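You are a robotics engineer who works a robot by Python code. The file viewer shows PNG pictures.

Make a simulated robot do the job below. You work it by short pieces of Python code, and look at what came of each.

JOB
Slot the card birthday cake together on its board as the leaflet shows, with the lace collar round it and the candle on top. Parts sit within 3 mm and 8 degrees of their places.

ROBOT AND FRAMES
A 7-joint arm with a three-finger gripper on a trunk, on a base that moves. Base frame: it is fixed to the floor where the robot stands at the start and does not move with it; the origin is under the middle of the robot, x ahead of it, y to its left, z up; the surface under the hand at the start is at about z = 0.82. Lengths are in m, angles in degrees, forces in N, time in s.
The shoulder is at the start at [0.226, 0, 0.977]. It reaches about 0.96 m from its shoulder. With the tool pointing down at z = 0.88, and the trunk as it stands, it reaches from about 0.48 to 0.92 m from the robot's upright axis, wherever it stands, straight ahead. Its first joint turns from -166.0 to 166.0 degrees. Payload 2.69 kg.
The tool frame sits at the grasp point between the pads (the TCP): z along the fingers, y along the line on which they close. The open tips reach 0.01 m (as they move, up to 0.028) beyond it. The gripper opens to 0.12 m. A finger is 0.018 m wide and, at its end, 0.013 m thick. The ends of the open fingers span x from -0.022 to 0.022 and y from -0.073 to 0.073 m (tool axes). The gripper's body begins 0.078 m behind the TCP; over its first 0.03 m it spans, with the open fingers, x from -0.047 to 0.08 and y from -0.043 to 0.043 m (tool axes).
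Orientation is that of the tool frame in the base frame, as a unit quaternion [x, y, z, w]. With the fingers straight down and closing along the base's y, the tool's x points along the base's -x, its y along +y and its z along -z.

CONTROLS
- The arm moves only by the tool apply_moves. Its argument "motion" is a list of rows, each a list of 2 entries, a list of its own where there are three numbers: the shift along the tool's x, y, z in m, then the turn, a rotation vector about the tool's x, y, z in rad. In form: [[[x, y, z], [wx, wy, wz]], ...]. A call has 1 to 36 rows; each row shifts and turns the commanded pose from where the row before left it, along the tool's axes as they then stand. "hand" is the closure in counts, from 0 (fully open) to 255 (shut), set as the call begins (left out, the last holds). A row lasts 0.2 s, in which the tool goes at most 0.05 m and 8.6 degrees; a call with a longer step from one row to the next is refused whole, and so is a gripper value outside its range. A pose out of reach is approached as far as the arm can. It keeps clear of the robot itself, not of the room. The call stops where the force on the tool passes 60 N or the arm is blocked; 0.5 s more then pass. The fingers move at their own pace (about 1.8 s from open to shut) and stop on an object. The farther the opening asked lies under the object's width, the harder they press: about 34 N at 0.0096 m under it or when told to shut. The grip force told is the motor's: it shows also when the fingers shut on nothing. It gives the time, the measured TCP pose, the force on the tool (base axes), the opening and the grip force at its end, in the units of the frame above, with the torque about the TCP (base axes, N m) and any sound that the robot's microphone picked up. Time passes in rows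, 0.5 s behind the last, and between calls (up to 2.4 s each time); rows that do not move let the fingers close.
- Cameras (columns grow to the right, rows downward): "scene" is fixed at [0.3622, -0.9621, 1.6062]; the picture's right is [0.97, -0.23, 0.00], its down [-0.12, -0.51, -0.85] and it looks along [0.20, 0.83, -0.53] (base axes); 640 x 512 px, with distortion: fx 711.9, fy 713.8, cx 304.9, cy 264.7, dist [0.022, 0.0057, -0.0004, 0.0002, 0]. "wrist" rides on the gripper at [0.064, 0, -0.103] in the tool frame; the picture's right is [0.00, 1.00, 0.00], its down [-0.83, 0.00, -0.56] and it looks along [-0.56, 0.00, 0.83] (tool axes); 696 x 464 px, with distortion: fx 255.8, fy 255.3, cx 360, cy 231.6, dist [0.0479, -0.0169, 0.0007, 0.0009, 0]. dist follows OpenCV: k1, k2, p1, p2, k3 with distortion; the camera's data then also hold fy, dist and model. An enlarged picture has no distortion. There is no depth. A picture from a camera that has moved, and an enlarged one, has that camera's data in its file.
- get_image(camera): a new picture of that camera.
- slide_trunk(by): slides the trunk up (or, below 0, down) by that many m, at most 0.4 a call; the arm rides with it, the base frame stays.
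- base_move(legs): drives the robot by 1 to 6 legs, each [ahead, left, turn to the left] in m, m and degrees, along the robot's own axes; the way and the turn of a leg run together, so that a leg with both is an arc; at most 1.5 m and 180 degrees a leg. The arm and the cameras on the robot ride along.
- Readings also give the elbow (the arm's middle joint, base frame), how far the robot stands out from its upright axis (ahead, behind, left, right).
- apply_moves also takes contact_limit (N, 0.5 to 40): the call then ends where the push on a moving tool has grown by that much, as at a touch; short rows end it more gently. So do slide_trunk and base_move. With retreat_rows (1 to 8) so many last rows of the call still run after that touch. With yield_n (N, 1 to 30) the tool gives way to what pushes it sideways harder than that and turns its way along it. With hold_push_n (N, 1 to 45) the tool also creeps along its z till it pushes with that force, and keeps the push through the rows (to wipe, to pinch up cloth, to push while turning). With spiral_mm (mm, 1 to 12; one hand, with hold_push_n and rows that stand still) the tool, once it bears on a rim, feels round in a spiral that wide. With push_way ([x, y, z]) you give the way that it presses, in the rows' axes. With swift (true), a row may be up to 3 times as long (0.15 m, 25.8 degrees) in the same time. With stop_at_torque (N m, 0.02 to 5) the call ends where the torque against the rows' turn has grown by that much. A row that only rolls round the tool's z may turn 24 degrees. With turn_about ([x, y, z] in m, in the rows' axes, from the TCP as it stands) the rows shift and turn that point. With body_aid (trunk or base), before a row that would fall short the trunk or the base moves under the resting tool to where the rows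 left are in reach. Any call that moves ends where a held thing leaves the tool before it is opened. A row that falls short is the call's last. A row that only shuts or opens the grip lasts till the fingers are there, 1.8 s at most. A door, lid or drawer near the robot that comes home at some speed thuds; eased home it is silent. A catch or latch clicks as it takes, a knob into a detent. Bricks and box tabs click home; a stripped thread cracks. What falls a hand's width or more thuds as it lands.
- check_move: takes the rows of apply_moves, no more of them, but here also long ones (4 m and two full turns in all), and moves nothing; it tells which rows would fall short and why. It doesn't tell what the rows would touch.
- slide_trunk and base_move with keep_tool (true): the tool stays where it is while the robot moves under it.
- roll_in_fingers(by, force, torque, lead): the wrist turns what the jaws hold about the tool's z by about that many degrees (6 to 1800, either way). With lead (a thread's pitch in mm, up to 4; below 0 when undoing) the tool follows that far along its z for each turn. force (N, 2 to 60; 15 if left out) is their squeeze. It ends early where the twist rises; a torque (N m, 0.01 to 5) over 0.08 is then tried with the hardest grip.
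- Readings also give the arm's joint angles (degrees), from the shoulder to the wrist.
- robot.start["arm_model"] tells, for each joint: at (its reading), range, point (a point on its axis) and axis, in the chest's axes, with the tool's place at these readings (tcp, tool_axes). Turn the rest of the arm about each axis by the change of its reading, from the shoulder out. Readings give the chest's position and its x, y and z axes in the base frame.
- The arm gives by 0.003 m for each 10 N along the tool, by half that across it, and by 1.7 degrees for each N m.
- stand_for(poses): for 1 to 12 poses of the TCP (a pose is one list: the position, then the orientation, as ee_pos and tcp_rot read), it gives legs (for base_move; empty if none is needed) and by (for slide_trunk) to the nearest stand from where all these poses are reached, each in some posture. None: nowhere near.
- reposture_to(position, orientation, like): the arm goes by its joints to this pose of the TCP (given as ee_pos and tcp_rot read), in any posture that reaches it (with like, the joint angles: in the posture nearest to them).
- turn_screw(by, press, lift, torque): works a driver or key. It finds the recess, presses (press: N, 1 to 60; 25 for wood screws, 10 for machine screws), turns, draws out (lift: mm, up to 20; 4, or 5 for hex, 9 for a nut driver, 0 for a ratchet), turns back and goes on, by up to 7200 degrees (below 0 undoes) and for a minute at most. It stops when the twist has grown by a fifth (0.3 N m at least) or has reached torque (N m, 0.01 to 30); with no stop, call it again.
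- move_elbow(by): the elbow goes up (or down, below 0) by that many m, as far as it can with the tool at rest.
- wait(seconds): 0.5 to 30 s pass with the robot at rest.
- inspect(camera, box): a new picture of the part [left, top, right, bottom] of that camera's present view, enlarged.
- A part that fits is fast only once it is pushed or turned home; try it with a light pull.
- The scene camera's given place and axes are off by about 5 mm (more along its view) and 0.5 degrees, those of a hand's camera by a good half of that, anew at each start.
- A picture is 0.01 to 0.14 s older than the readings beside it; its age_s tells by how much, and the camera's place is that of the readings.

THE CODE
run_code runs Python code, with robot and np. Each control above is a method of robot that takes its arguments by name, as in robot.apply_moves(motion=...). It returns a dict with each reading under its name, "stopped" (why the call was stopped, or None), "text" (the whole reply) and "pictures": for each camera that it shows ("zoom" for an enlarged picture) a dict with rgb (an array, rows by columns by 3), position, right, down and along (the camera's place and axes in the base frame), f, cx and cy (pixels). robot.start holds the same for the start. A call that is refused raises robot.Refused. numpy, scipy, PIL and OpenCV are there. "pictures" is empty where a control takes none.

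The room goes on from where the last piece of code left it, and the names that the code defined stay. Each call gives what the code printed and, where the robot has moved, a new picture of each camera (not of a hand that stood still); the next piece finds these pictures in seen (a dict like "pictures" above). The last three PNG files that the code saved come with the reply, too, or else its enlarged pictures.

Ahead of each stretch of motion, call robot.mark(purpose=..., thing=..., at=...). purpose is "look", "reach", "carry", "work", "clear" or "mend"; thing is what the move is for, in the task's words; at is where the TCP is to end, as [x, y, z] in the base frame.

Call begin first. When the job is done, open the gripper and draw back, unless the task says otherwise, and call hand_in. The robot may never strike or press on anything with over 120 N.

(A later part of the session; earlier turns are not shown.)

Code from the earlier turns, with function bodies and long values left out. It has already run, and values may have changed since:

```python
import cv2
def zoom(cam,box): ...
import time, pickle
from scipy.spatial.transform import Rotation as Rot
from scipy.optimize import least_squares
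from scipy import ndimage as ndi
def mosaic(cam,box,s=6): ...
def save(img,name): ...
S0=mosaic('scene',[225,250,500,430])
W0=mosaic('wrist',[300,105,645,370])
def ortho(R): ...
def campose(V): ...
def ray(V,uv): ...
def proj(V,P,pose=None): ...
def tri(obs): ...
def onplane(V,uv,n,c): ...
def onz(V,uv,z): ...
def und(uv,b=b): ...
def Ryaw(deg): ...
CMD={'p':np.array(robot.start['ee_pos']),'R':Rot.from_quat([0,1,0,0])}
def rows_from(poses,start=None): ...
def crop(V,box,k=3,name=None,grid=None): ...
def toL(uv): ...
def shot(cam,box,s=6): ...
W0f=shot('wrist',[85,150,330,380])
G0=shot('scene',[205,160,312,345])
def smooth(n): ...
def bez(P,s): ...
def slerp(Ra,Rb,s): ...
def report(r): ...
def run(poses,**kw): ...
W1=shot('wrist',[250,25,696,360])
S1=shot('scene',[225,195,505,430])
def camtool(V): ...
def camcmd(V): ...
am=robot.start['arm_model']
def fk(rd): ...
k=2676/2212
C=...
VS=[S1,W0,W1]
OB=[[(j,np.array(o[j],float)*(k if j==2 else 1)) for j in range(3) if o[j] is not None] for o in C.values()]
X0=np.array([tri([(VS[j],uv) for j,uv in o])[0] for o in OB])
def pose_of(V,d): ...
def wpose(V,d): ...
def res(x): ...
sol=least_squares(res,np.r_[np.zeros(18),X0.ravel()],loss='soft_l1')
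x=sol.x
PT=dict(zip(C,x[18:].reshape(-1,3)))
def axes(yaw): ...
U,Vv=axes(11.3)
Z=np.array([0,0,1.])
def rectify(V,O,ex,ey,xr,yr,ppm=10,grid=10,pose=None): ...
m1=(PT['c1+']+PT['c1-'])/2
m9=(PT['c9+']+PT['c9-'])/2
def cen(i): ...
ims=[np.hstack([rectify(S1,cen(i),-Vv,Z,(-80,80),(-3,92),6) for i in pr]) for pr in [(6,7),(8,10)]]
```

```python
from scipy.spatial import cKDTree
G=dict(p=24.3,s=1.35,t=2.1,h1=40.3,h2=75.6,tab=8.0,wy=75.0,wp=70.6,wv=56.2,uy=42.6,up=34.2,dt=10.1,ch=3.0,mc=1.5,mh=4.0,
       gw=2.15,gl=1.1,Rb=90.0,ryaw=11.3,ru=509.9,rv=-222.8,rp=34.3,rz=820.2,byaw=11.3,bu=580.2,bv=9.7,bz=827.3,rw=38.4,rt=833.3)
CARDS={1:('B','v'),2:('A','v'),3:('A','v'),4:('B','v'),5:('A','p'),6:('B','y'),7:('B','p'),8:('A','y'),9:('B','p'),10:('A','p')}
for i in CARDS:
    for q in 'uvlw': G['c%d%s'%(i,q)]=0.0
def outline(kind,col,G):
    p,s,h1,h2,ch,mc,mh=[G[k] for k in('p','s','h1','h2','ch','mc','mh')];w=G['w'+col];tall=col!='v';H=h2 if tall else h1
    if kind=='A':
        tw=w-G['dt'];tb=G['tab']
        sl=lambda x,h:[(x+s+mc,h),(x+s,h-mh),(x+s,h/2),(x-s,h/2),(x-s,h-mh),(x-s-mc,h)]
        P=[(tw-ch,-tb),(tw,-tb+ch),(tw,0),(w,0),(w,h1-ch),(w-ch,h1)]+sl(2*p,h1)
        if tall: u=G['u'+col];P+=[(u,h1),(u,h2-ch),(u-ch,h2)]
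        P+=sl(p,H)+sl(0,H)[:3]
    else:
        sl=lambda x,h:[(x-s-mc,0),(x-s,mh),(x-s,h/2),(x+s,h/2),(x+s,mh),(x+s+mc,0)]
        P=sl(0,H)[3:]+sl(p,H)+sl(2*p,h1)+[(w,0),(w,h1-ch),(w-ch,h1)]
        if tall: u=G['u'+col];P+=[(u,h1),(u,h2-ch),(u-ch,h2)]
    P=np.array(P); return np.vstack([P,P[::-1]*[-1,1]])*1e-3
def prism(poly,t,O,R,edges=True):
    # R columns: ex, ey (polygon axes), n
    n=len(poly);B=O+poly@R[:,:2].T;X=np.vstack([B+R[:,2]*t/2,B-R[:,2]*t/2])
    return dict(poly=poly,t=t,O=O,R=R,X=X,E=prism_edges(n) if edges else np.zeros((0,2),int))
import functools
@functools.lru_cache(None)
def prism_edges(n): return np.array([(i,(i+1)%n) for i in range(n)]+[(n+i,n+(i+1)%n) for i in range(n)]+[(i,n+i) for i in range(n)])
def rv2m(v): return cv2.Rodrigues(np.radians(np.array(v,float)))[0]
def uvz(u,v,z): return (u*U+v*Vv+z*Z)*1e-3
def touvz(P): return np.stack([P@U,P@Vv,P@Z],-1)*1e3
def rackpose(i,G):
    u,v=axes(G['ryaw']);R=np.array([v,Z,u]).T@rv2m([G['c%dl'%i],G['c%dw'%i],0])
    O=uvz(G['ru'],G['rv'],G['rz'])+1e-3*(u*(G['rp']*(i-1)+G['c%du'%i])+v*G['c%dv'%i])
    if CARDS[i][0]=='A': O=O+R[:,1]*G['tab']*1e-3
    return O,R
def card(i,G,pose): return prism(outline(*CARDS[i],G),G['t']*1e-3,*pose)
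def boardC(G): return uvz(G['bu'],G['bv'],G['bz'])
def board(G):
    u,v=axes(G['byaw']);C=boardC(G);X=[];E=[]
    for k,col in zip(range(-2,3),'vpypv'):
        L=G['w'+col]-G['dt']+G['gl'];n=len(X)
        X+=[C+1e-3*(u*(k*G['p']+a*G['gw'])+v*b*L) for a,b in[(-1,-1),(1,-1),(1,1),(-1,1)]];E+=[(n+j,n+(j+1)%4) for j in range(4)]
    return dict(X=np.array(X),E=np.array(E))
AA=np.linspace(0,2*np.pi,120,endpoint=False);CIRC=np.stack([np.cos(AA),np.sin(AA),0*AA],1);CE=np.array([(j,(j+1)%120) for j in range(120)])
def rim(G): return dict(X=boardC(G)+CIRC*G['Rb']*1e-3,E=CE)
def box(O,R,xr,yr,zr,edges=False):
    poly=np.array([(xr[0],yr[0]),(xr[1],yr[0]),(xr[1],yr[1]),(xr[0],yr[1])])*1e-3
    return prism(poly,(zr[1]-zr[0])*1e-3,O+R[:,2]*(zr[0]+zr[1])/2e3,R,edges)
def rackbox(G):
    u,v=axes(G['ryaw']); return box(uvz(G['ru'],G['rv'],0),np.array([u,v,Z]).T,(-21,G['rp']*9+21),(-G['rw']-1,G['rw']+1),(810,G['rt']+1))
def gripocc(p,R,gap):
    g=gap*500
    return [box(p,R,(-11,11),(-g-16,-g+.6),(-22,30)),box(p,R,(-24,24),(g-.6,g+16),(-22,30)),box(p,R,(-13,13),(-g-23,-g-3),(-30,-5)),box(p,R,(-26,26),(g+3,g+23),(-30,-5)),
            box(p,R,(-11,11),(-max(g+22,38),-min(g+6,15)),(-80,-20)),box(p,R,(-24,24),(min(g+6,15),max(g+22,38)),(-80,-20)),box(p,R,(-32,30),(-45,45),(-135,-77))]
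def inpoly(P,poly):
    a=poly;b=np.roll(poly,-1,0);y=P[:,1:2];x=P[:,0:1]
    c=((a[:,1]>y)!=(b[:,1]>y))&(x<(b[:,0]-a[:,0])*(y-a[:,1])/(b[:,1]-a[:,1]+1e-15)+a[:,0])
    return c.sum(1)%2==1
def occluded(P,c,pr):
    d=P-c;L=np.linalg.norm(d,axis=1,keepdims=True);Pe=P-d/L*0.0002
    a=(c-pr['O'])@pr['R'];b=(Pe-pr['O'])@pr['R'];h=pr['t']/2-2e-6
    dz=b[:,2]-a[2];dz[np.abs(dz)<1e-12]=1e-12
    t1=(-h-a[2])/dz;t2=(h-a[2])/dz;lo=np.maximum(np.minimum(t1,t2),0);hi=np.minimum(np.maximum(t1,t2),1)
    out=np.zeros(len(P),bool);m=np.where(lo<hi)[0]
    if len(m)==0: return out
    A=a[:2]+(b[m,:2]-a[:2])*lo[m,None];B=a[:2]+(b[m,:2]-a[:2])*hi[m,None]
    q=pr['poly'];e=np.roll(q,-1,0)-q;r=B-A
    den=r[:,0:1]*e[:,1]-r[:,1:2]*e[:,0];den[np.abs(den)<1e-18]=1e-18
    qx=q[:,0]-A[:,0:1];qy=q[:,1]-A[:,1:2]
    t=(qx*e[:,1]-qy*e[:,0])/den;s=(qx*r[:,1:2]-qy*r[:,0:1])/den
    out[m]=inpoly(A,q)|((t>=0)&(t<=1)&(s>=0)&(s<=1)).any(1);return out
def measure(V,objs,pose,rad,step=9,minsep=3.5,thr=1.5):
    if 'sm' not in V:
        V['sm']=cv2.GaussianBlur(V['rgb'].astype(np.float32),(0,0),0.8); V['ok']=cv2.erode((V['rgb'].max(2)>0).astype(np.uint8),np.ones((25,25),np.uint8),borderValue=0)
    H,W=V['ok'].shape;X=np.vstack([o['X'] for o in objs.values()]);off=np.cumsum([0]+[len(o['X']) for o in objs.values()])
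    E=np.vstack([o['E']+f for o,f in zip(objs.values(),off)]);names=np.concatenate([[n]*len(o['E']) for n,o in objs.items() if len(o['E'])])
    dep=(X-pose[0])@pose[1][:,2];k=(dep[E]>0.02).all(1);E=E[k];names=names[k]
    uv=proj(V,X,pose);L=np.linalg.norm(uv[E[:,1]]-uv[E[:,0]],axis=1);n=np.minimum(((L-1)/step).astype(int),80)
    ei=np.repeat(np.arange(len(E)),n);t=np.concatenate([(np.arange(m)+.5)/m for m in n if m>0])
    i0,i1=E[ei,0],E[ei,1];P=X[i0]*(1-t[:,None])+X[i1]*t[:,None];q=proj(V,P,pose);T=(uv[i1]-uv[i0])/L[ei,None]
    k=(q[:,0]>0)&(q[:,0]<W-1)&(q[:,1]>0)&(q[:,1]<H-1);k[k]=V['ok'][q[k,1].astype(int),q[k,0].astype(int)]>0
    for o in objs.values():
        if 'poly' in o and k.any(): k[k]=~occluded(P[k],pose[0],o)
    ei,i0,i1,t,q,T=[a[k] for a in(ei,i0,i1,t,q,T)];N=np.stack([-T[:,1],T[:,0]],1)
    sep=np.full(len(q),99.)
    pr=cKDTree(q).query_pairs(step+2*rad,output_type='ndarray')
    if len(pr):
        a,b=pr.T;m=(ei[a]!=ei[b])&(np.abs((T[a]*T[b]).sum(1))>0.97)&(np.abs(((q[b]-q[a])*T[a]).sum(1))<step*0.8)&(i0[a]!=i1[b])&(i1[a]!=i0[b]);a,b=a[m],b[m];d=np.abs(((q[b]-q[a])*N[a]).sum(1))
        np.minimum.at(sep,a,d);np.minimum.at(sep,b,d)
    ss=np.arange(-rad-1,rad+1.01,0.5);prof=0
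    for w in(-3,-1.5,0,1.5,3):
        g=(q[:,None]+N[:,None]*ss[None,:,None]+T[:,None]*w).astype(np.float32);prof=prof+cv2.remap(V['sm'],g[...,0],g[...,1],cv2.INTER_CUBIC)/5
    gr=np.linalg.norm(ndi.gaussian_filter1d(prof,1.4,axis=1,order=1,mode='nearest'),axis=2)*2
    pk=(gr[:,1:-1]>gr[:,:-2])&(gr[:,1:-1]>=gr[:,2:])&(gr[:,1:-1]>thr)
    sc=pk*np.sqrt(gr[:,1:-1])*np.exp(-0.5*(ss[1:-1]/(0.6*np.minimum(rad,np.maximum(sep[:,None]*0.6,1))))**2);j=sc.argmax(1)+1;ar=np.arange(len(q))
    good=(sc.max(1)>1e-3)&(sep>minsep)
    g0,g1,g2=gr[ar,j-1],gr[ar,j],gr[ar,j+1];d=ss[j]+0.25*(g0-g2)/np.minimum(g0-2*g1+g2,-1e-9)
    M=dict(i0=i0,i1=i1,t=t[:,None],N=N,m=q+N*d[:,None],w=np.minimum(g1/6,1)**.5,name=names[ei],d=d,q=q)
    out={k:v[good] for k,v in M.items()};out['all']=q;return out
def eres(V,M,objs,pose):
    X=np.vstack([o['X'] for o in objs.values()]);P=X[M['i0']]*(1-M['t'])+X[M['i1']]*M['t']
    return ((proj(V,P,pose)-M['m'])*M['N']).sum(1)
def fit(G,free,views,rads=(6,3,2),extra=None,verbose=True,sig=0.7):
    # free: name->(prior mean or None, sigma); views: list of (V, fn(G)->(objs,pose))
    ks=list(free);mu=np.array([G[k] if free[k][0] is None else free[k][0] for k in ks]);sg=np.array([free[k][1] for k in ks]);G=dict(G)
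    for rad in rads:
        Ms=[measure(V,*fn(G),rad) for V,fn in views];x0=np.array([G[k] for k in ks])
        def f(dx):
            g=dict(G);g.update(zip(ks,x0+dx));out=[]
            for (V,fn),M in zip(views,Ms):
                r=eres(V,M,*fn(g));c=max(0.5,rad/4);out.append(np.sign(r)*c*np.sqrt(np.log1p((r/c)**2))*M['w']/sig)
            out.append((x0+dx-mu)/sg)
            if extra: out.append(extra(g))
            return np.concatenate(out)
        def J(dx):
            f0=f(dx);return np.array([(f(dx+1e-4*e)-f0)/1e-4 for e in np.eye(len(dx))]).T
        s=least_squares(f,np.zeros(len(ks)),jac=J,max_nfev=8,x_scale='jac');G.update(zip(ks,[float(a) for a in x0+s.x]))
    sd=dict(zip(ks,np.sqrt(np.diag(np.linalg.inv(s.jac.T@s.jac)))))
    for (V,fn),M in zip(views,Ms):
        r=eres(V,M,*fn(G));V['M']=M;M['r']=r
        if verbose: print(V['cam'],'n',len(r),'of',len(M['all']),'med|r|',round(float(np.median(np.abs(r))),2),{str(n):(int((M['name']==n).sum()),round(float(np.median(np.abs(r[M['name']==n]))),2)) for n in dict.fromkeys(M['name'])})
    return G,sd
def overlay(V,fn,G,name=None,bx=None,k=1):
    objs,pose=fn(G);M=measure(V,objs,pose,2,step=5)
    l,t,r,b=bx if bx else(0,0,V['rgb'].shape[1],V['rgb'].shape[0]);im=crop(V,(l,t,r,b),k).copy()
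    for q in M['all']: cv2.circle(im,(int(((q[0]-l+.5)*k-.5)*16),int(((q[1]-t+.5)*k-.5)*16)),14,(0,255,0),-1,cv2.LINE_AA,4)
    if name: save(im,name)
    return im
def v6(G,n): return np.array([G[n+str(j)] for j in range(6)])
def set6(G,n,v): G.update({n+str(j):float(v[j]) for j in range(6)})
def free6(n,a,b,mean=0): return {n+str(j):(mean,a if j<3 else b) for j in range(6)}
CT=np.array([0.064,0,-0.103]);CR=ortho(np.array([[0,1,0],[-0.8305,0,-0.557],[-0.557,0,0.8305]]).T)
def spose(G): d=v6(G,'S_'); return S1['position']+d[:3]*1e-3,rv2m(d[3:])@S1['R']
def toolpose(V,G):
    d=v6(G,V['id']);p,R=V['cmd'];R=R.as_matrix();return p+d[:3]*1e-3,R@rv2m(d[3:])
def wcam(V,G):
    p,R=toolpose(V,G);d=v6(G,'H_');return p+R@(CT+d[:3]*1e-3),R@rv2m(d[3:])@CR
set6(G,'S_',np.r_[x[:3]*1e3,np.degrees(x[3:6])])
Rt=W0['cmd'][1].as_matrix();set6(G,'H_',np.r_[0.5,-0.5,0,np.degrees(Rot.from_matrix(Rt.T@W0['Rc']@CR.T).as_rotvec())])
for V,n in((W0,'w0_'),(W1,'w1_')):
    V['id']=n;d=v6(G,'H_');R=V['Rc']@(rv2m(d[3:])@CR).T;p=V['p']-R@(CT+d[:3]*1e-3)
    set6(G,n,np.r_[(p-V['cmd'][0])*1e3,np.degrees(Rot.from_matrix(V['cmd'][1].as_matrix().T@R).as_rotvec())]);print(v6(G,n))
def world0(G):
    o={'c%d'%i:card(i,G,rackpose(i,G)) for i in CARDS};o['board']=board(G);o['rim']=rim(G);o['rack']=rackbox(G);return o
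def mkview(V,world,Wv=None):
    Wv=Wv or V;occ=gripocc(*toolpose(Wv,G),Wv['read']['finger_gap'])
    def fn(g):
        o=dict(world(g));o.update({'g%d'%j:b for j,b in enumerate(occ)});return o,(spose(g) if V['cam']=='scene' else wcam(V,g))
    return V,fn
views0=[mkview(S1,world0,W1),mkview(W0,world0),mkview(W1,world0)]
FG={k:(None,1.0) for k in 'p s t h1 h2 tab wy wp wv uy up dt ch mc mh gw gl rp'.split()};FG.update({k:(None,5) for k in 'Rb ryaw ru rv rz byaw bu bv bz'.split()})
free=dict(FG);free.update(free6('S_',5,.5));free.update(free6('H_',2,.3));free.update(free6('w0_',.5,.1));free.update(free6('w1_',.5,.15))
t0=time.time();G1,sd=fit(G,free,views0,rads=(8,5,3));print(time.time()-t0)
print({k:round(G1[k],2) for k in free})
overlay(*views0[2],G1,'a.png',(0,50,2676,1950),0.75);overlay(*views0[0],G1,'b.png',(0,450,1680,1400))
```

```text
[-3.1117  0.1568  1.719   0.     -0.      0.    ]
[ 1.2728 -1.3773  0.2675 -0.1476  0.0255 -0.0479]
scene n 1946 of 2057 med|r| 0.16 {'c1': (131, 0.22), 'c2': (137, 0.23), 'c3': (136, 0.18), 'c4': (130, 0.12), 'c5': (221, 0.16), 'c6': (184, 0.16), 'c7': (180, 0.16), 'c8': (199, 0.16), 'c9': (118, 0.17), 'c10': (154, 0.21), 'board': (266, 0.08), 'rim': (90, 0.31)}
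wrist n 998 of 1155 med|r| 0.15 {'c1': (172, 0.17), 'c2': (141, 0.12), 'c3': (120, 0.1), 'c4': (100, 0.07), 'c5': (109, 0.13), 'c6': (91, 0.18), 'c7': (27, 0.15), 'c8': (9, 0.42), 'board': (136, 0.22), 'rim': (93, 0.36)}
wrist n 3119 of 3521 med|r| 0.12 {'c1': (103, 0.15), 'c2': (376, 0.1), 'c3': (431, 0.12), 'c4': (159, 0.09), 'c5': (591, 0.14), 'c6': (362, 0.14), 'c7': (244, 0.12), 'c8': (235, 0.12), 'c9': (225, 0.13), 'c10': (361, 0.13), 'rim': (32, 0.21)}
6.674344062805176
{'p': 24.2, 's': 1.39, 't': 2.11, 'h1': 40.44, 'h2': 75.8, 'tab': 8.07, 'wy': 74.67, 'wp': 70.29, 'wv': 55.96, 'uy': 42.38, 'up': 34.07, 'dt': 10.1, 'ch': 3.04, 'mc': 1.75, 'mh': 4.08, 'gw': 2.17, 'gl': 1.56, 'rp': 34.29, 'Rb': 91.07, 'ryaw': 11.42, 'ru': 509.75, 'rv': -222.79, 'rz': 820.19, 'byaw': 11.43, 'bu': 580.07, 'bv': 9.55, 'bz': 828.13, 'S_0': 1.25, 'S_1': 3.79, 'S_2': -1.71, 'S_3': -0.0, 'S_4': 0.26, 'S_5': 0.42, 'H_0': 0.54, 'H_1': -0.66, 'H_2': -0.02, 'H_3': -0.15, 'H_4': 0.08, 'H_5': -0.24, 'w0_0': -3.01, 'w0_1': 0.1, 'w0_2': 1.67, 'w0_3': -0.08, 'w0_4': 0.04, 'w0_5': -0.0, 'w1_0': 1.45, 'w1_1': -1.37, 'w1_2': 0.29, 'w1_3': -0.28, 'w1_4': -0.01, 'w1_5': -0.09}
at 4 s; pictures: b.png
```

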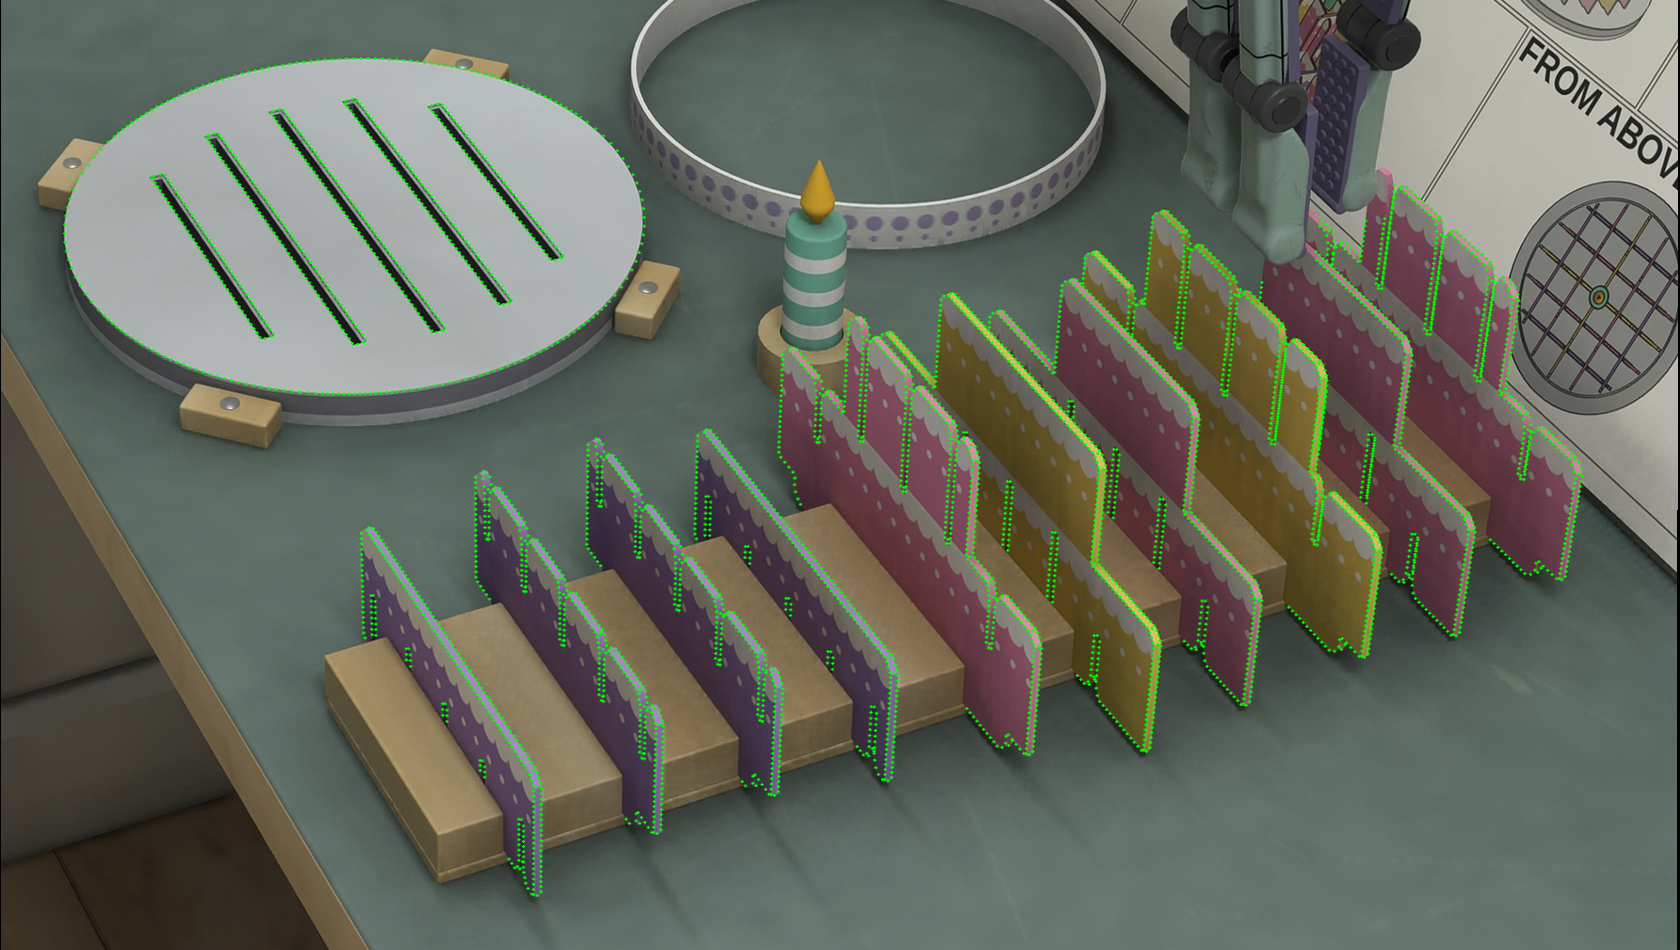

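```python
def fit(G,free,views,rads=(6,3,2),extra=None,verbose=True,sig=0.7,its=4):
    ks=list(free);mu=np.array([G[k] if free[k][0] is None else free[k][0] for k in ks]);sg=np.array([free[k][1] for k in ks]);G=dict(G)
    for rad in rads:
        Ms=[measure(V,*fn(G),rad) for V,fn in views];x=np.array([G[k] for k in ks],float);w0=np.concatenate([M['w'] for M in Ms]);ne=len(w0);c=max(0.4,rad/4)
        def f(x):
            g=dict(G);g.update(zip(ks,x));out=[eres(V,M,*fn(g)) for (V,fn),M in zip(views,Ms)]+[(x-mu)/sg]
            if extra: out.append(extra(g))
            return np.concatenate(out)
        for it in range(its):
            f0=f(x);J=np.array([(f(x+1e-4*e)-f0)/1e-4 for e in np.eye(len(x))]).T;dx=np.zeros(len(x))
            for k in range(8):
                r=f0+J@dx;w=np.ones(len(r));w[:ne]=w0**2/sig**2/(1+(r[:ne]/(c*(3 if k==0 else 1)))**2);A=J.T@(J*w[:,None]);dx=-np.linalg.solve(A,J.T@(w*f0))
            x=x+dx
            if np.abs(dx).max()<0.005: break
        G.update(zip(ks,[float(a) for a in x]))
    sd=dict(zip(ks,np.sqrt(np.diag(np.linalg.inv(A)))))
    for (V,fn),M in zip(views,Ms):
        r=eres(V,M,*fn(G));V['M']=M;M['r']=r
        if verbose: print(V['cam'],len(r),'of',len(M['all']),'med',round(float(np.median(np.abs(r))),2),' '.join('%s:%d/%.2f'%(n,(M['name']==n).sum(),np.median(np.abs(r[M['name']==n]))) for n in dict.fromkeys(M['name'])))
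    return G,sd
def show(G,ks): print(' '.join('%s=%.2f'%(k,G[k]) for k in ks))
def rotprior(V):
    a=np.degrees((V['cmd'][1].inv()*fk(V['read'])[1]).as_rotvec());b=np.degrees((V['cmd'][1].inv()*Rot.from_quat(V['read']['tcp_rot'])).as_rotvec());return (a+b)/2
def wfree(V,sp=0.4,sr=0.08):
    f=free6(V['id'],sp,sr);r=rotprior(V)
    for j in range(3): f[V['id']+str(3+j)]=(r[j],sr)
    return f
free.update(wfree(W0));free.update(wfree(W1))
for k in FG: free[k]=(None,10)
for i in CARDS: free.update({'c%du'%i:(0,.2),'c%dv'%i:(0,.2),'c%dl'%i:(0,.3),'c%dw'%i:(0,.2)})
G1,sd=fit(G1,free,views0,rads=(4,3,2));show(G1,free)
a=overlay(*views0[0],G1,None,(130,530,590,810),3);b=overlay(*views0[1],G1,None,(1340,270,1800,640),3)
save(np.vstack([a,b]),'a.png')
```

```text
scene 1946 of 2085 med 0.09 c1:132/0.06 c2:139/0.07 c3:139/0.08 c4:130/0.06 c5:222/0.13 c6:184/0.09 c7:180/0.08 c8:191/0.09 c9:119/0.08 c10:154/0.08 board:266/0.09 rim:90/0.25
wrist 983 of 1145 med 0.11 c1:171/0.07 c2:143/0.08 c3:120/0.10 c4:102/0.10 c5:110/0.13 c6:93/0.15 c7:28/0.12 c8:9/0.34 board:117/0.13 rim:90/0.24
wrist 3144 of 3551 med 0.09 c1:103/0.04 c2:376/0.11 c3:434/0.09 c4:159/0.07 c5:598/0.11 c6:367/0.09 c7:248/0.09 c8:223/0.09 c9:229/0.10 c10:362/0.10 board:7/0.34 rim:38/0.20
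p=24.11 s=1.39 t=2.10 h1=40.27 h2=75.45 tab=8.03 wy=74.36 wp=69.99 wv=55.72 uy=42.20 up=33.92 dt=10.06 ch=3.03 mc=1.74 mh=4.06 gw=2.16 gl=1.59 rp=34.16 Rb=90.72 ryaw=11.27 ru=509.87 rv=-223.15 rz=821.08 byaw=11.24 bu=580.61 bv=7.99 bz=829.22 S_0=-0.24 S_1=7.48 S_2=-4.26 S_3=0.02 S_4=0.29 S_5=0.23 H_0=2.85 H_1=-1.00 H_2=-0.61 H_3=-0.26 H_4=0.07 H_5=-0.15 w0_0=-0.05 w0_1=0.01 w0_2=0.42 w0_3=-0.05 w0_4=0.02 w0_5=0.05 w1_0=0.05 w1_1=-0.05 w1_2=-0.40 w1_3=-0.18 w1_4=0.01 w1_5=-0.05 c1u=0.00 c1v=0.00 c1l=-0.02 c1w=0.00 c2u=0.02 c2v=0.00 c2l=-0.05 c2w=-0.00 c3u=-0.00 c3v=0.00 c3l=-0.03 c3w=-0.00 c4u=-0.01 c4v=-0.00 c4l=-0.01 c4w=-0.01 c5u=-0.02 c5v=-0.01 c5l=0.00 c5w=0.00 c6u=-0.01 c6v=0.00 c6l=-0.02 c6w=0.02 c7u=-0.00 c7v=0.00 c7l=-0.02 c7w=0.01 c8u=-0.00 c8v=0.00 c8l=-0.01 c8w=0.01 c9u=0.02 c9v=-0.01 c9l=-0.02 c9w=-0.02 c10u=-0.00 c10v=0.01 c10l=-0.00 c10w=0.01
at 4 s; pictures: a.png
```

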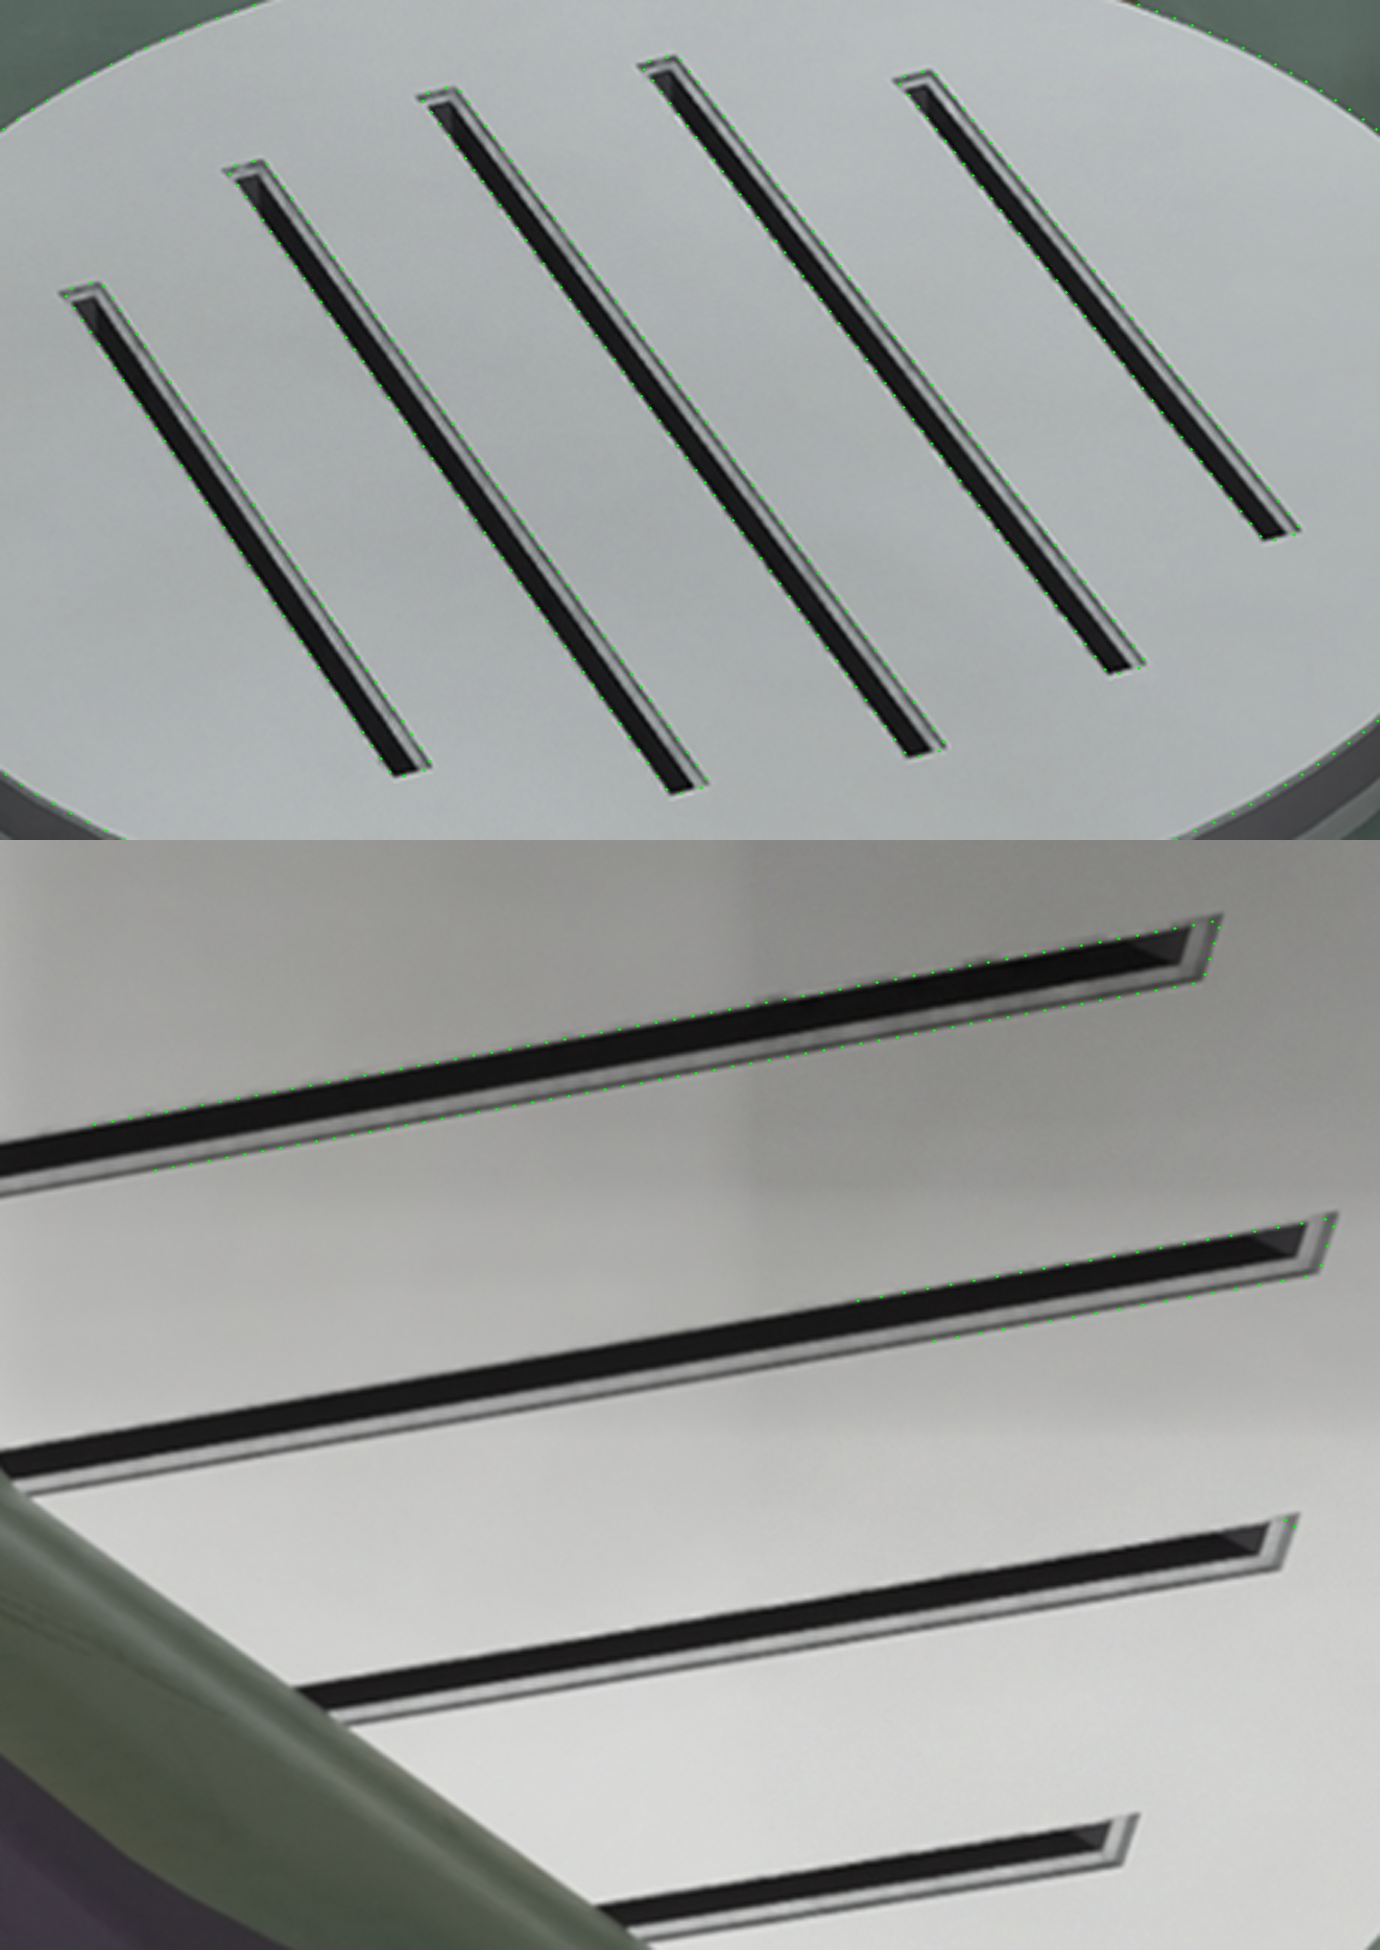

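```python
G=dict(G1)
for i in CARDS:
    for q in 'uvlw': G['c%d%s'%(i,q)]=0.0; free.pop('c%d%s'%(i,q),None)
G.update(gw=2.4,gw2=1.5,gd=0.5,gl2=0.6,bu=G['bu']-0.25,Rb=90.4)
def board(G,c):
    u,v=axes(G['byaw']);C=boardC(G);X=[];E=[];cu,cv=touvz(c)[:2]-np.array([580.4,8.0])
    for k,col in zip(range(-2,3),'vpypv'):
        for lev,(gw,gl,gd) in enumerate([(G['gw'],G['gl'],0),(G['gw2'],G['gl2'],G['gd'])]):
            L=G['w'+col]-G['dt']+gl;n=len(X)
            X+=[C+1e-3*(u*(k*G['p']+a*gw)+v*b*L-Z*gd) for a,b in[(-1,-1),(1,-1),(1,1),(-1,1)]]
            far=[cv>-60,cu<k*24,cv<60,cu>k*24]
            E+=[(n+j,n+(j+1)%4) for j in range(4) if (far[j] if lev==0 else not far[j])]
    return dict(X=np.array(X),E=np.array(E))
def world0(G,c):
    o={'c%d'%i:card(i,G,rackpose(i,G)) for i in CARDS};o['board']=board(G,c);o['rim']=rim(G);o['rack']=rackbox(G);return o
def mkview(V,world,Wv=None):
    Wv=Wv or V;occ=gripocc(*toolpose(Wv,G),Wv['read']['finger_gap']);c=(spose(G) if V['cam']=='scene' else wcam(V,G))[0]
    def fn(g):
        o=dict(world(g,c));o.update({'g%d'%j:b for j,b in enumerate(occ)});return o,(spose(g) if V['cam']=='scene' else wcam(V,g))
    return V,fn
views0=[mkview(S1,world0,W1),mkview(W0,world0),mkview(W1,world0)]
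free.update(gw2=(None,1),gd=(None,.3),gl2=(None,1))
G,sd=fit(G,free,views0,rads=(4,3,2));show(G,free)
W0f['id']='w0_'
def setpose(V): V['p'],V['Rc']=spose(G) if V['cam']=='scene' else wcam(V,G)
for V in(S0,S1,G0,W0,W0f,W1): setpose(V)
p,R=toolpose(W1,G)
ims=[rectify(V,p+R[:,0]*x*1e-3,R[:,1],-R[:,2],yr,(-35,45),8,5) for V,x,yr in[(W1,22,(0,45)),(W1,9,(-45,0)),(S1,22,(0,45)),(S1,9,(-45,0))]]
p,R=toolpose(W0,G)
im2=[rectify(V,p+R[:,1]*y*1e-3,R[:,0],-R[:,2],(-30,30),(-20,40),8,5) for V,y in[(W0,60),(W0f,-60),(G0,60)]]
save(np.vstack([np.hstack(ims),np.hstack(im2)]),'a.png')
```

```text
scene 1949 of 2082 med 0.09 c1:133/0.10 c2:139/0.07 c3:139/0.07 c4:131/0.05 c5:222/0.12 c6:184/0.09 c7:182/0.10 c8:191/0.09 c9:121/0.09 c10:158/0.08 board:260/0.09 rim:89/0.08
wrist 1093 of 1271 med 0.1 c1:172/0.07 c2:148/0.09 c3:119/0.09 c4:100/0.09 c5:107/0.13 c6:91/0.16 c7:63/0.11 c8:16/0.16 board:178/0.09 rim:99/0.16
wrist 3201 of 3610 med 0.11 c1:103/0.04 c2:376/0.11 c3:434/0.10 c4:159/0.09 c5:599/0.13 c6:369/0.13 c7:252/0.10 c8:239/0.10 c9:234/0.13 c10:387/0.09 board:9/0.16 rim:40/0.13
p=24.10 s=1.39 t=2.10 h1=40.26 h2=75.43 tab=8.03 wy=74.35 wp=69.99 wv=55.71 uy=42.19 up=33.92 dt=10.06 ch=3.03 mc=1.74 mh=4.06 gw=2.45 gl=1.54 rp=34.15 Rb=90.48 ryaw=11.29 ru=509.81 rv=-223.24 rz=821.13 byaw=11.30 bu=580.22 bv=7.84 bz=829.15 S_0=-0.14 S_1=8.11 S_2=-3.76 S_3=-0.02 S_4=0.29 S_5=0.24 H_0=2.84 H_1=-0.90 H_2=-0.61 H_3=-0.24 H_4=0.07 H_5=-0.15 w0_0=-0.05 w0_1=0.00 w0_2=0.44 w0_3=-0.02 w0_4=0.02 w0_5=0.06 w1_0=0.05 w1_1=-0.06 w1_2=-0.42 w1_3=-0.21 w1_4=0.01 w1_5=-0.05 gw2=1.44 gd=0.79 gl2=0.55
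at 4 s; pictures: a.png
```

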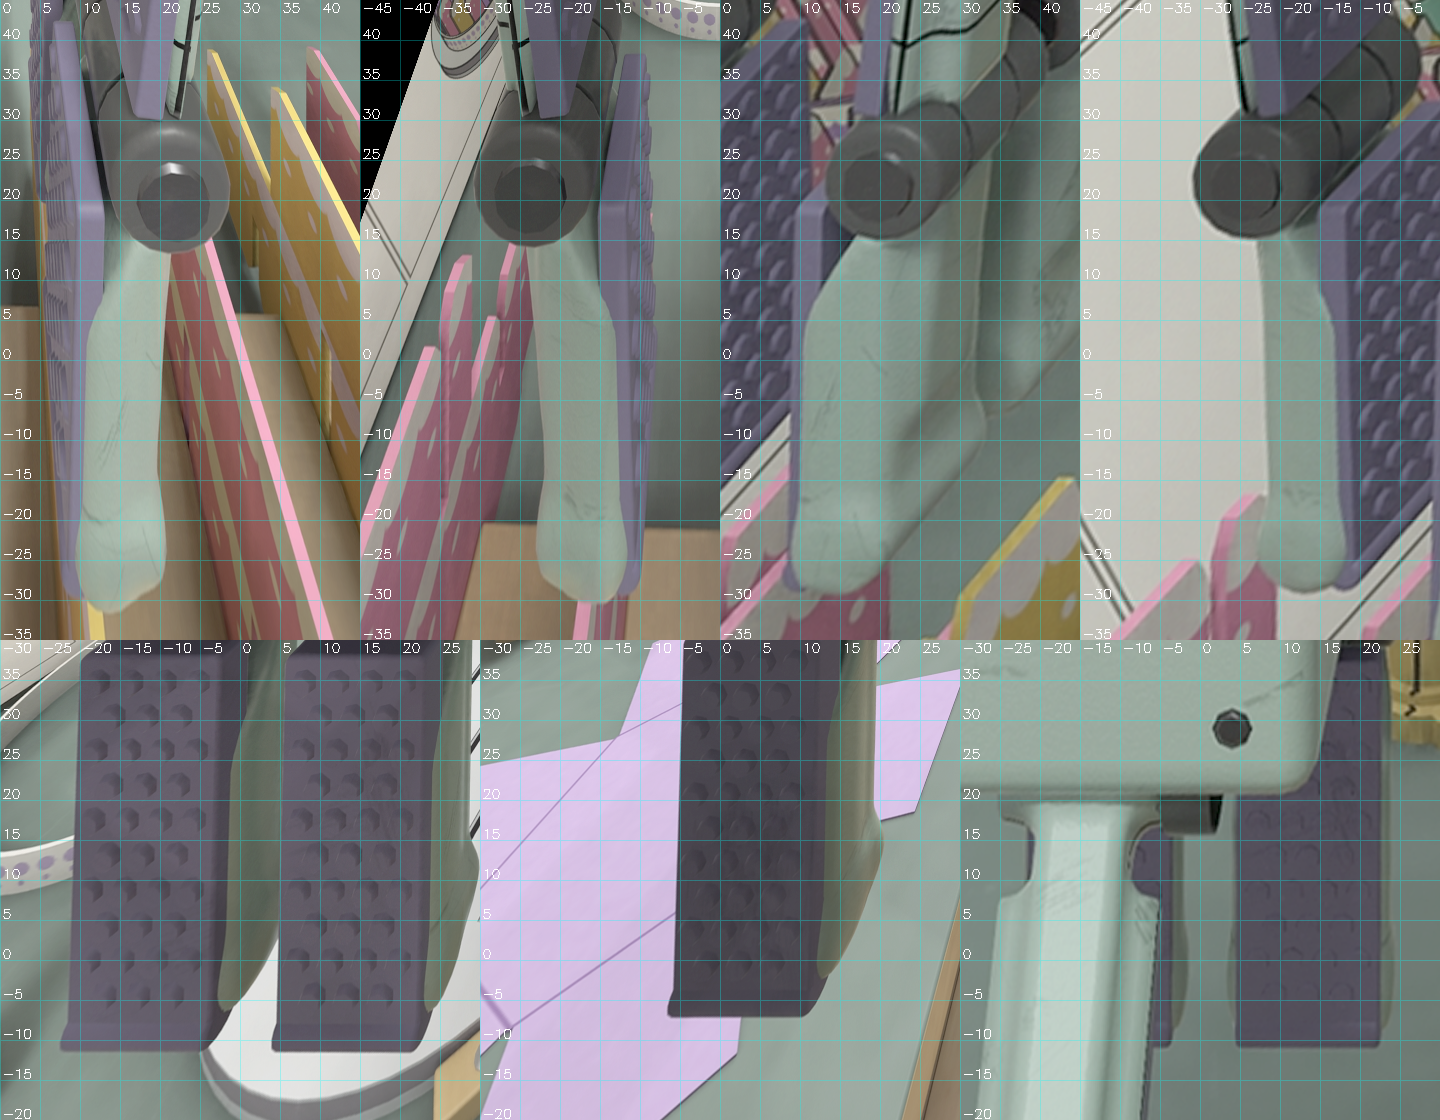

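```python
free['p']=(24.0,0.005);free['H_1']=(0.6,0.05);free.update(wfree(W0,0.6));free.update(wfree(W1,0.6))
G,sd=fit(G,free,views0,rads=(2,),verbose=False);show(G,free)
for V in(S0,S1,G0,W0,W0f,W1): setpose(V)
p,R=toolpose(W1,G)
ims=[rectify(V,p+R[:,0]*x*1e-3,sg*R[:,1],-R[:,2],(4,32),(-32,32),16,2) for V,x,sg in[(W1,22,1),(W1,9,-1),(S1,22,1),(S1,9,-1)]]
save(np.hstack(ims),'a.png')
O,Rc=rackpose(8,G);print('card top in tool',(O+Z*0.075-p)@R*1e3)
```

```text
p=24.00 s=1.38 t=2.09 h1=40.09 h2=75.10 tab=8.00 wy=74.03 wp=69.69 wv=55.47 uy=42.01 up=33.78 dt=10.01 ch=3.01 mc=1.74 mh=4.05 gw=2.45 gl=1.53 rp=34.01 Rb=90.09 ryaw=11.15 ru=509.79 rv=-222.32 rz=822.54 byaw=11.16 bu=580.44 bv=7.59 bz=830.53 S_0=-1.58 S_1=13.04 S_2=-5.69 S_3=-0.02 S_4=0.29 S_5=0.10 H_0=2.34 H_1=0.60 H_2=-0.81 H_3=-0.23 H_4=0.07 H_5=-0.02 w0_0=-0.21 w0_1=-0.24 w0_2=0.30 w0_3=-0.02 w0_4=0.02 w0_5=0.06 w1_0=0.24 w1_1=0.05 w1_2=-0.23 w1_3=-0.22 w1_4=0.01 w1_5=-0.05 gw2=1.38 gd=0.88 gl2=0.45
card top in tool [ 1.3718 15.0393 49.2885]
at 4 s; pictures: a.png
```

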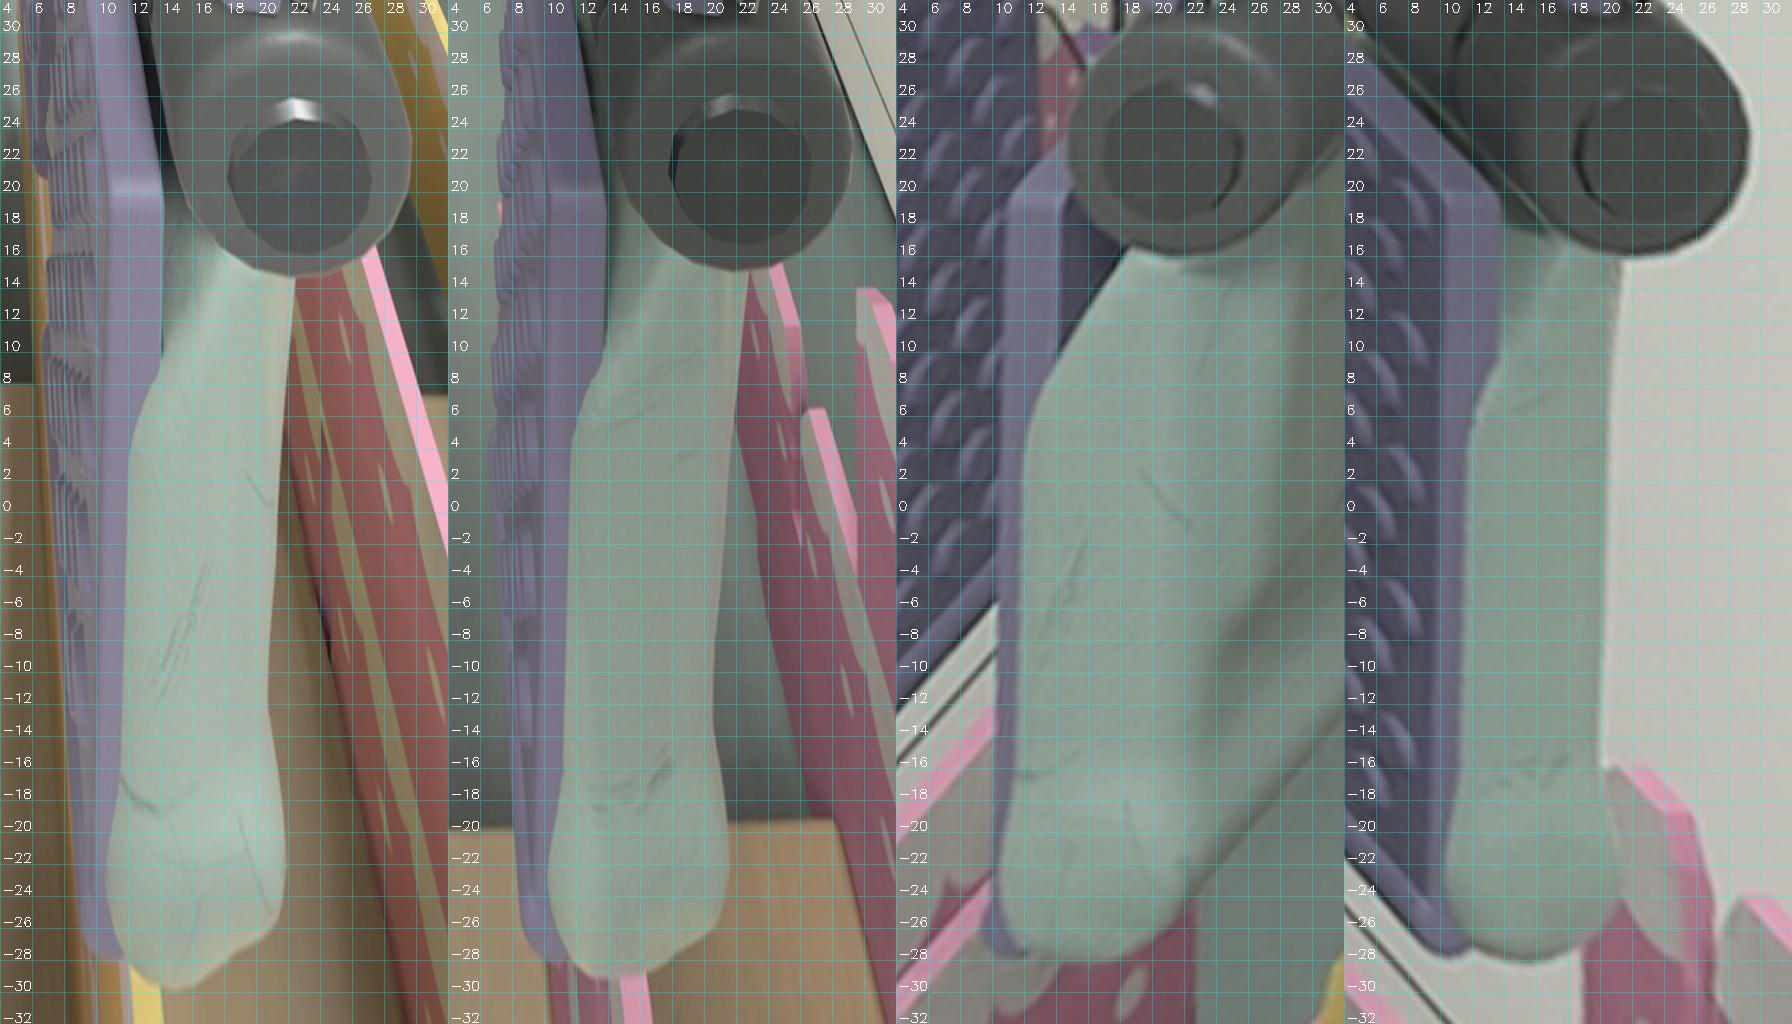

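```python
free['H_1']=(0.43,0.05)
G,sd=fit(G,free,views0,rads=(2,),verbose=False)
def path(wps,acc=0.25,start=None):
    # wps: list of (p, R or None, blend radius, speed of the leg that leads there)
    p0,R0=(CMD['p'],CMD['R']) if start is None else start;K=0.28;Q=[np.r_[p0,0,0,0]];Rl=R0
    for p,R,_,_ in wps:
        Rl=Rl if R is None else R;Q.append(np.r_[p,(Rl*R0.inv()).as_rotvec()*K])
    D=[Q[0]];vm=[wps[0][3]];cur=Q[0]
    def add(fn,L,v):
        n=max(2,int(L/0.0004))
        for s in np.arange(1,n+1)/n: D.append(fn(s));vm.append(v(s))
    for i in range(1,len(Q)):
        v=wps[i-1][3]
        if i<len(Q)-1:
            a=Q[i]-cur;b=Q[i+1]-Q[i];la,lb=np.linalg.norm(a),np.linalg.norm(b);r=wps[i-1][2];ra,rb=r if isinstance(r,tuple) else(r,r)
            A=Q[i]-a/la*min(ra,la);B=Q[i]+b/lb*min(rb,lb*(0.5 if i<len(Q)-2 else 1))
        else: A=Q[i]
        if np.linalg.norm(A-cur)>1e-7: add(lambda s:cur+(A-cur)*s,np.linalg.norm(A-cur),lambda s:v)
        if i<len(Q)-1: add(lambda s:bez([A,Q[i],B],s),np.linalg.norm(A-Q[i])+np.linalg.norm(B-Q[i]),lambda s:max(v,wps[i][3]));cur=B
    D=np.array(D);ds=np.linalg.norm(np.diff(D,axis=0),axis=1)+1e-12;T=np.diff(D,axis=0)/ds[:,None];v=np.array(vm,float)
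    kap=np.linalg.norm(np.diff(T,axis=0),axis=1)/((ds[1:]+ds[:-1])/2);v[1:-1]=np.minimum(v[1:-1],np.sqrt(acc/(kap+1e-9)));v[0]=v[-1]=0
    for i in range(1,len(v)): v[i]=min(v[i],np.sqrt(v[i-1]**2+2*acc*ds[i-1]))
    for i in range(len(v)-2,-1,-1): v[i]=min(v[i],np.sqrt(v[i+1]**2+2*acc*ds[i]))
    t=np.r_[0,np.cumsum(2*ds/(v[1:]+v[:-1]))];n=int(np.ceil(t[-1]/0.2));out=[]
    for tt in np.arange(1,n+1)/n*t[-1]:
        q=np.array([np.interp(tt,t,D[:,j]) for j in range(6)]);out.append((q[:3],Rot.from_rotvec(q[3:]/K)*R0))
    return out
def tocmd(p,R,V):
    d=v6(G,V['id']);R=R if isinstance(R,Rot) else Rot.from_matrix(R)
    return p-d[:3]*1e-3,R*Rot.from_matrix(rv2m(d[3:])).inv()
def height(i): return (G['h1'] if CARDS[i][1]=='v' else G['h2'])*1e-3
def grasp_pose(i,depth):
    O,_=rackpose(i,G);return O+Z*(height(i)+0.028-depth),Ryaw(90+G['ryaw'])
pg,Rg=tocmd(*grasp_pose(8,0.018),W1)
poses=path([(pg+Z*0.027,Rg,0.008,0.06),(pg,None,0,0.04)],acc=0.15)
for p,_ in poses: print(touvz(p-pg))
r=run(poses)
NV=[1]
def wshot(bx):
    V=shot('wrist',bx);NV[0]+=1;V['id']='w%d_'%NV[0];set6(G,V['id'],np.r_[0,0,0,rotprior(V)]);return V
W2=wshot([200,0,540,250])
G,sd=fit(G,wfree(W2,2,.5),[mkview(W2,world0)],rads=(12,6,3,2));print(v6(G,W2['id']))
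p,R=toolpose(W2,G);O,Rc=rackpose(8,G);print('card top in tool',(O+Z*0.075-p)@R*1e3,'n',Rc[:,2]@R)
overlay(*mkview(W2,world0),G,'a.png',None,0.5);
```

```text
[13.0799  0.9695 37.424 ]
[ 7.0123  0.5197 32.5884]
[ 1.2122  0.0898 25.4871]
[ 0.      0.     17.1259]
[0.     0.     9.6391]
[0.     0.     2.6314]
[0. 0. 0.]
t 6.0 stop: None | ee [0.7766, -0.0722, 0.9179] ee-cmd mm [-0.31 -0.14  1.94] rot err(tool) [0.09 0.2  0.  ] | F [-0.1, -1.1, 0.2] M [0.02, -0.04, -0.02] gap 0.0177 grip 0.0
wrist 1904 of 2255 med 0.14 c4:1/0.22 c5:258/0.24 c6:383/0.13 c7:235/0.11 c8:198/0.08 c9:290/0.15 c10:539/0.15
[-0.2282 -0.8499  1.1294  0.1219  0.177   0.0566]
card top in tool [-0.7937 -0.5083 11.4613] n [-0.0019 -1.      0.0059]
at 6 s; pictures: scene, wrist, a.png
```

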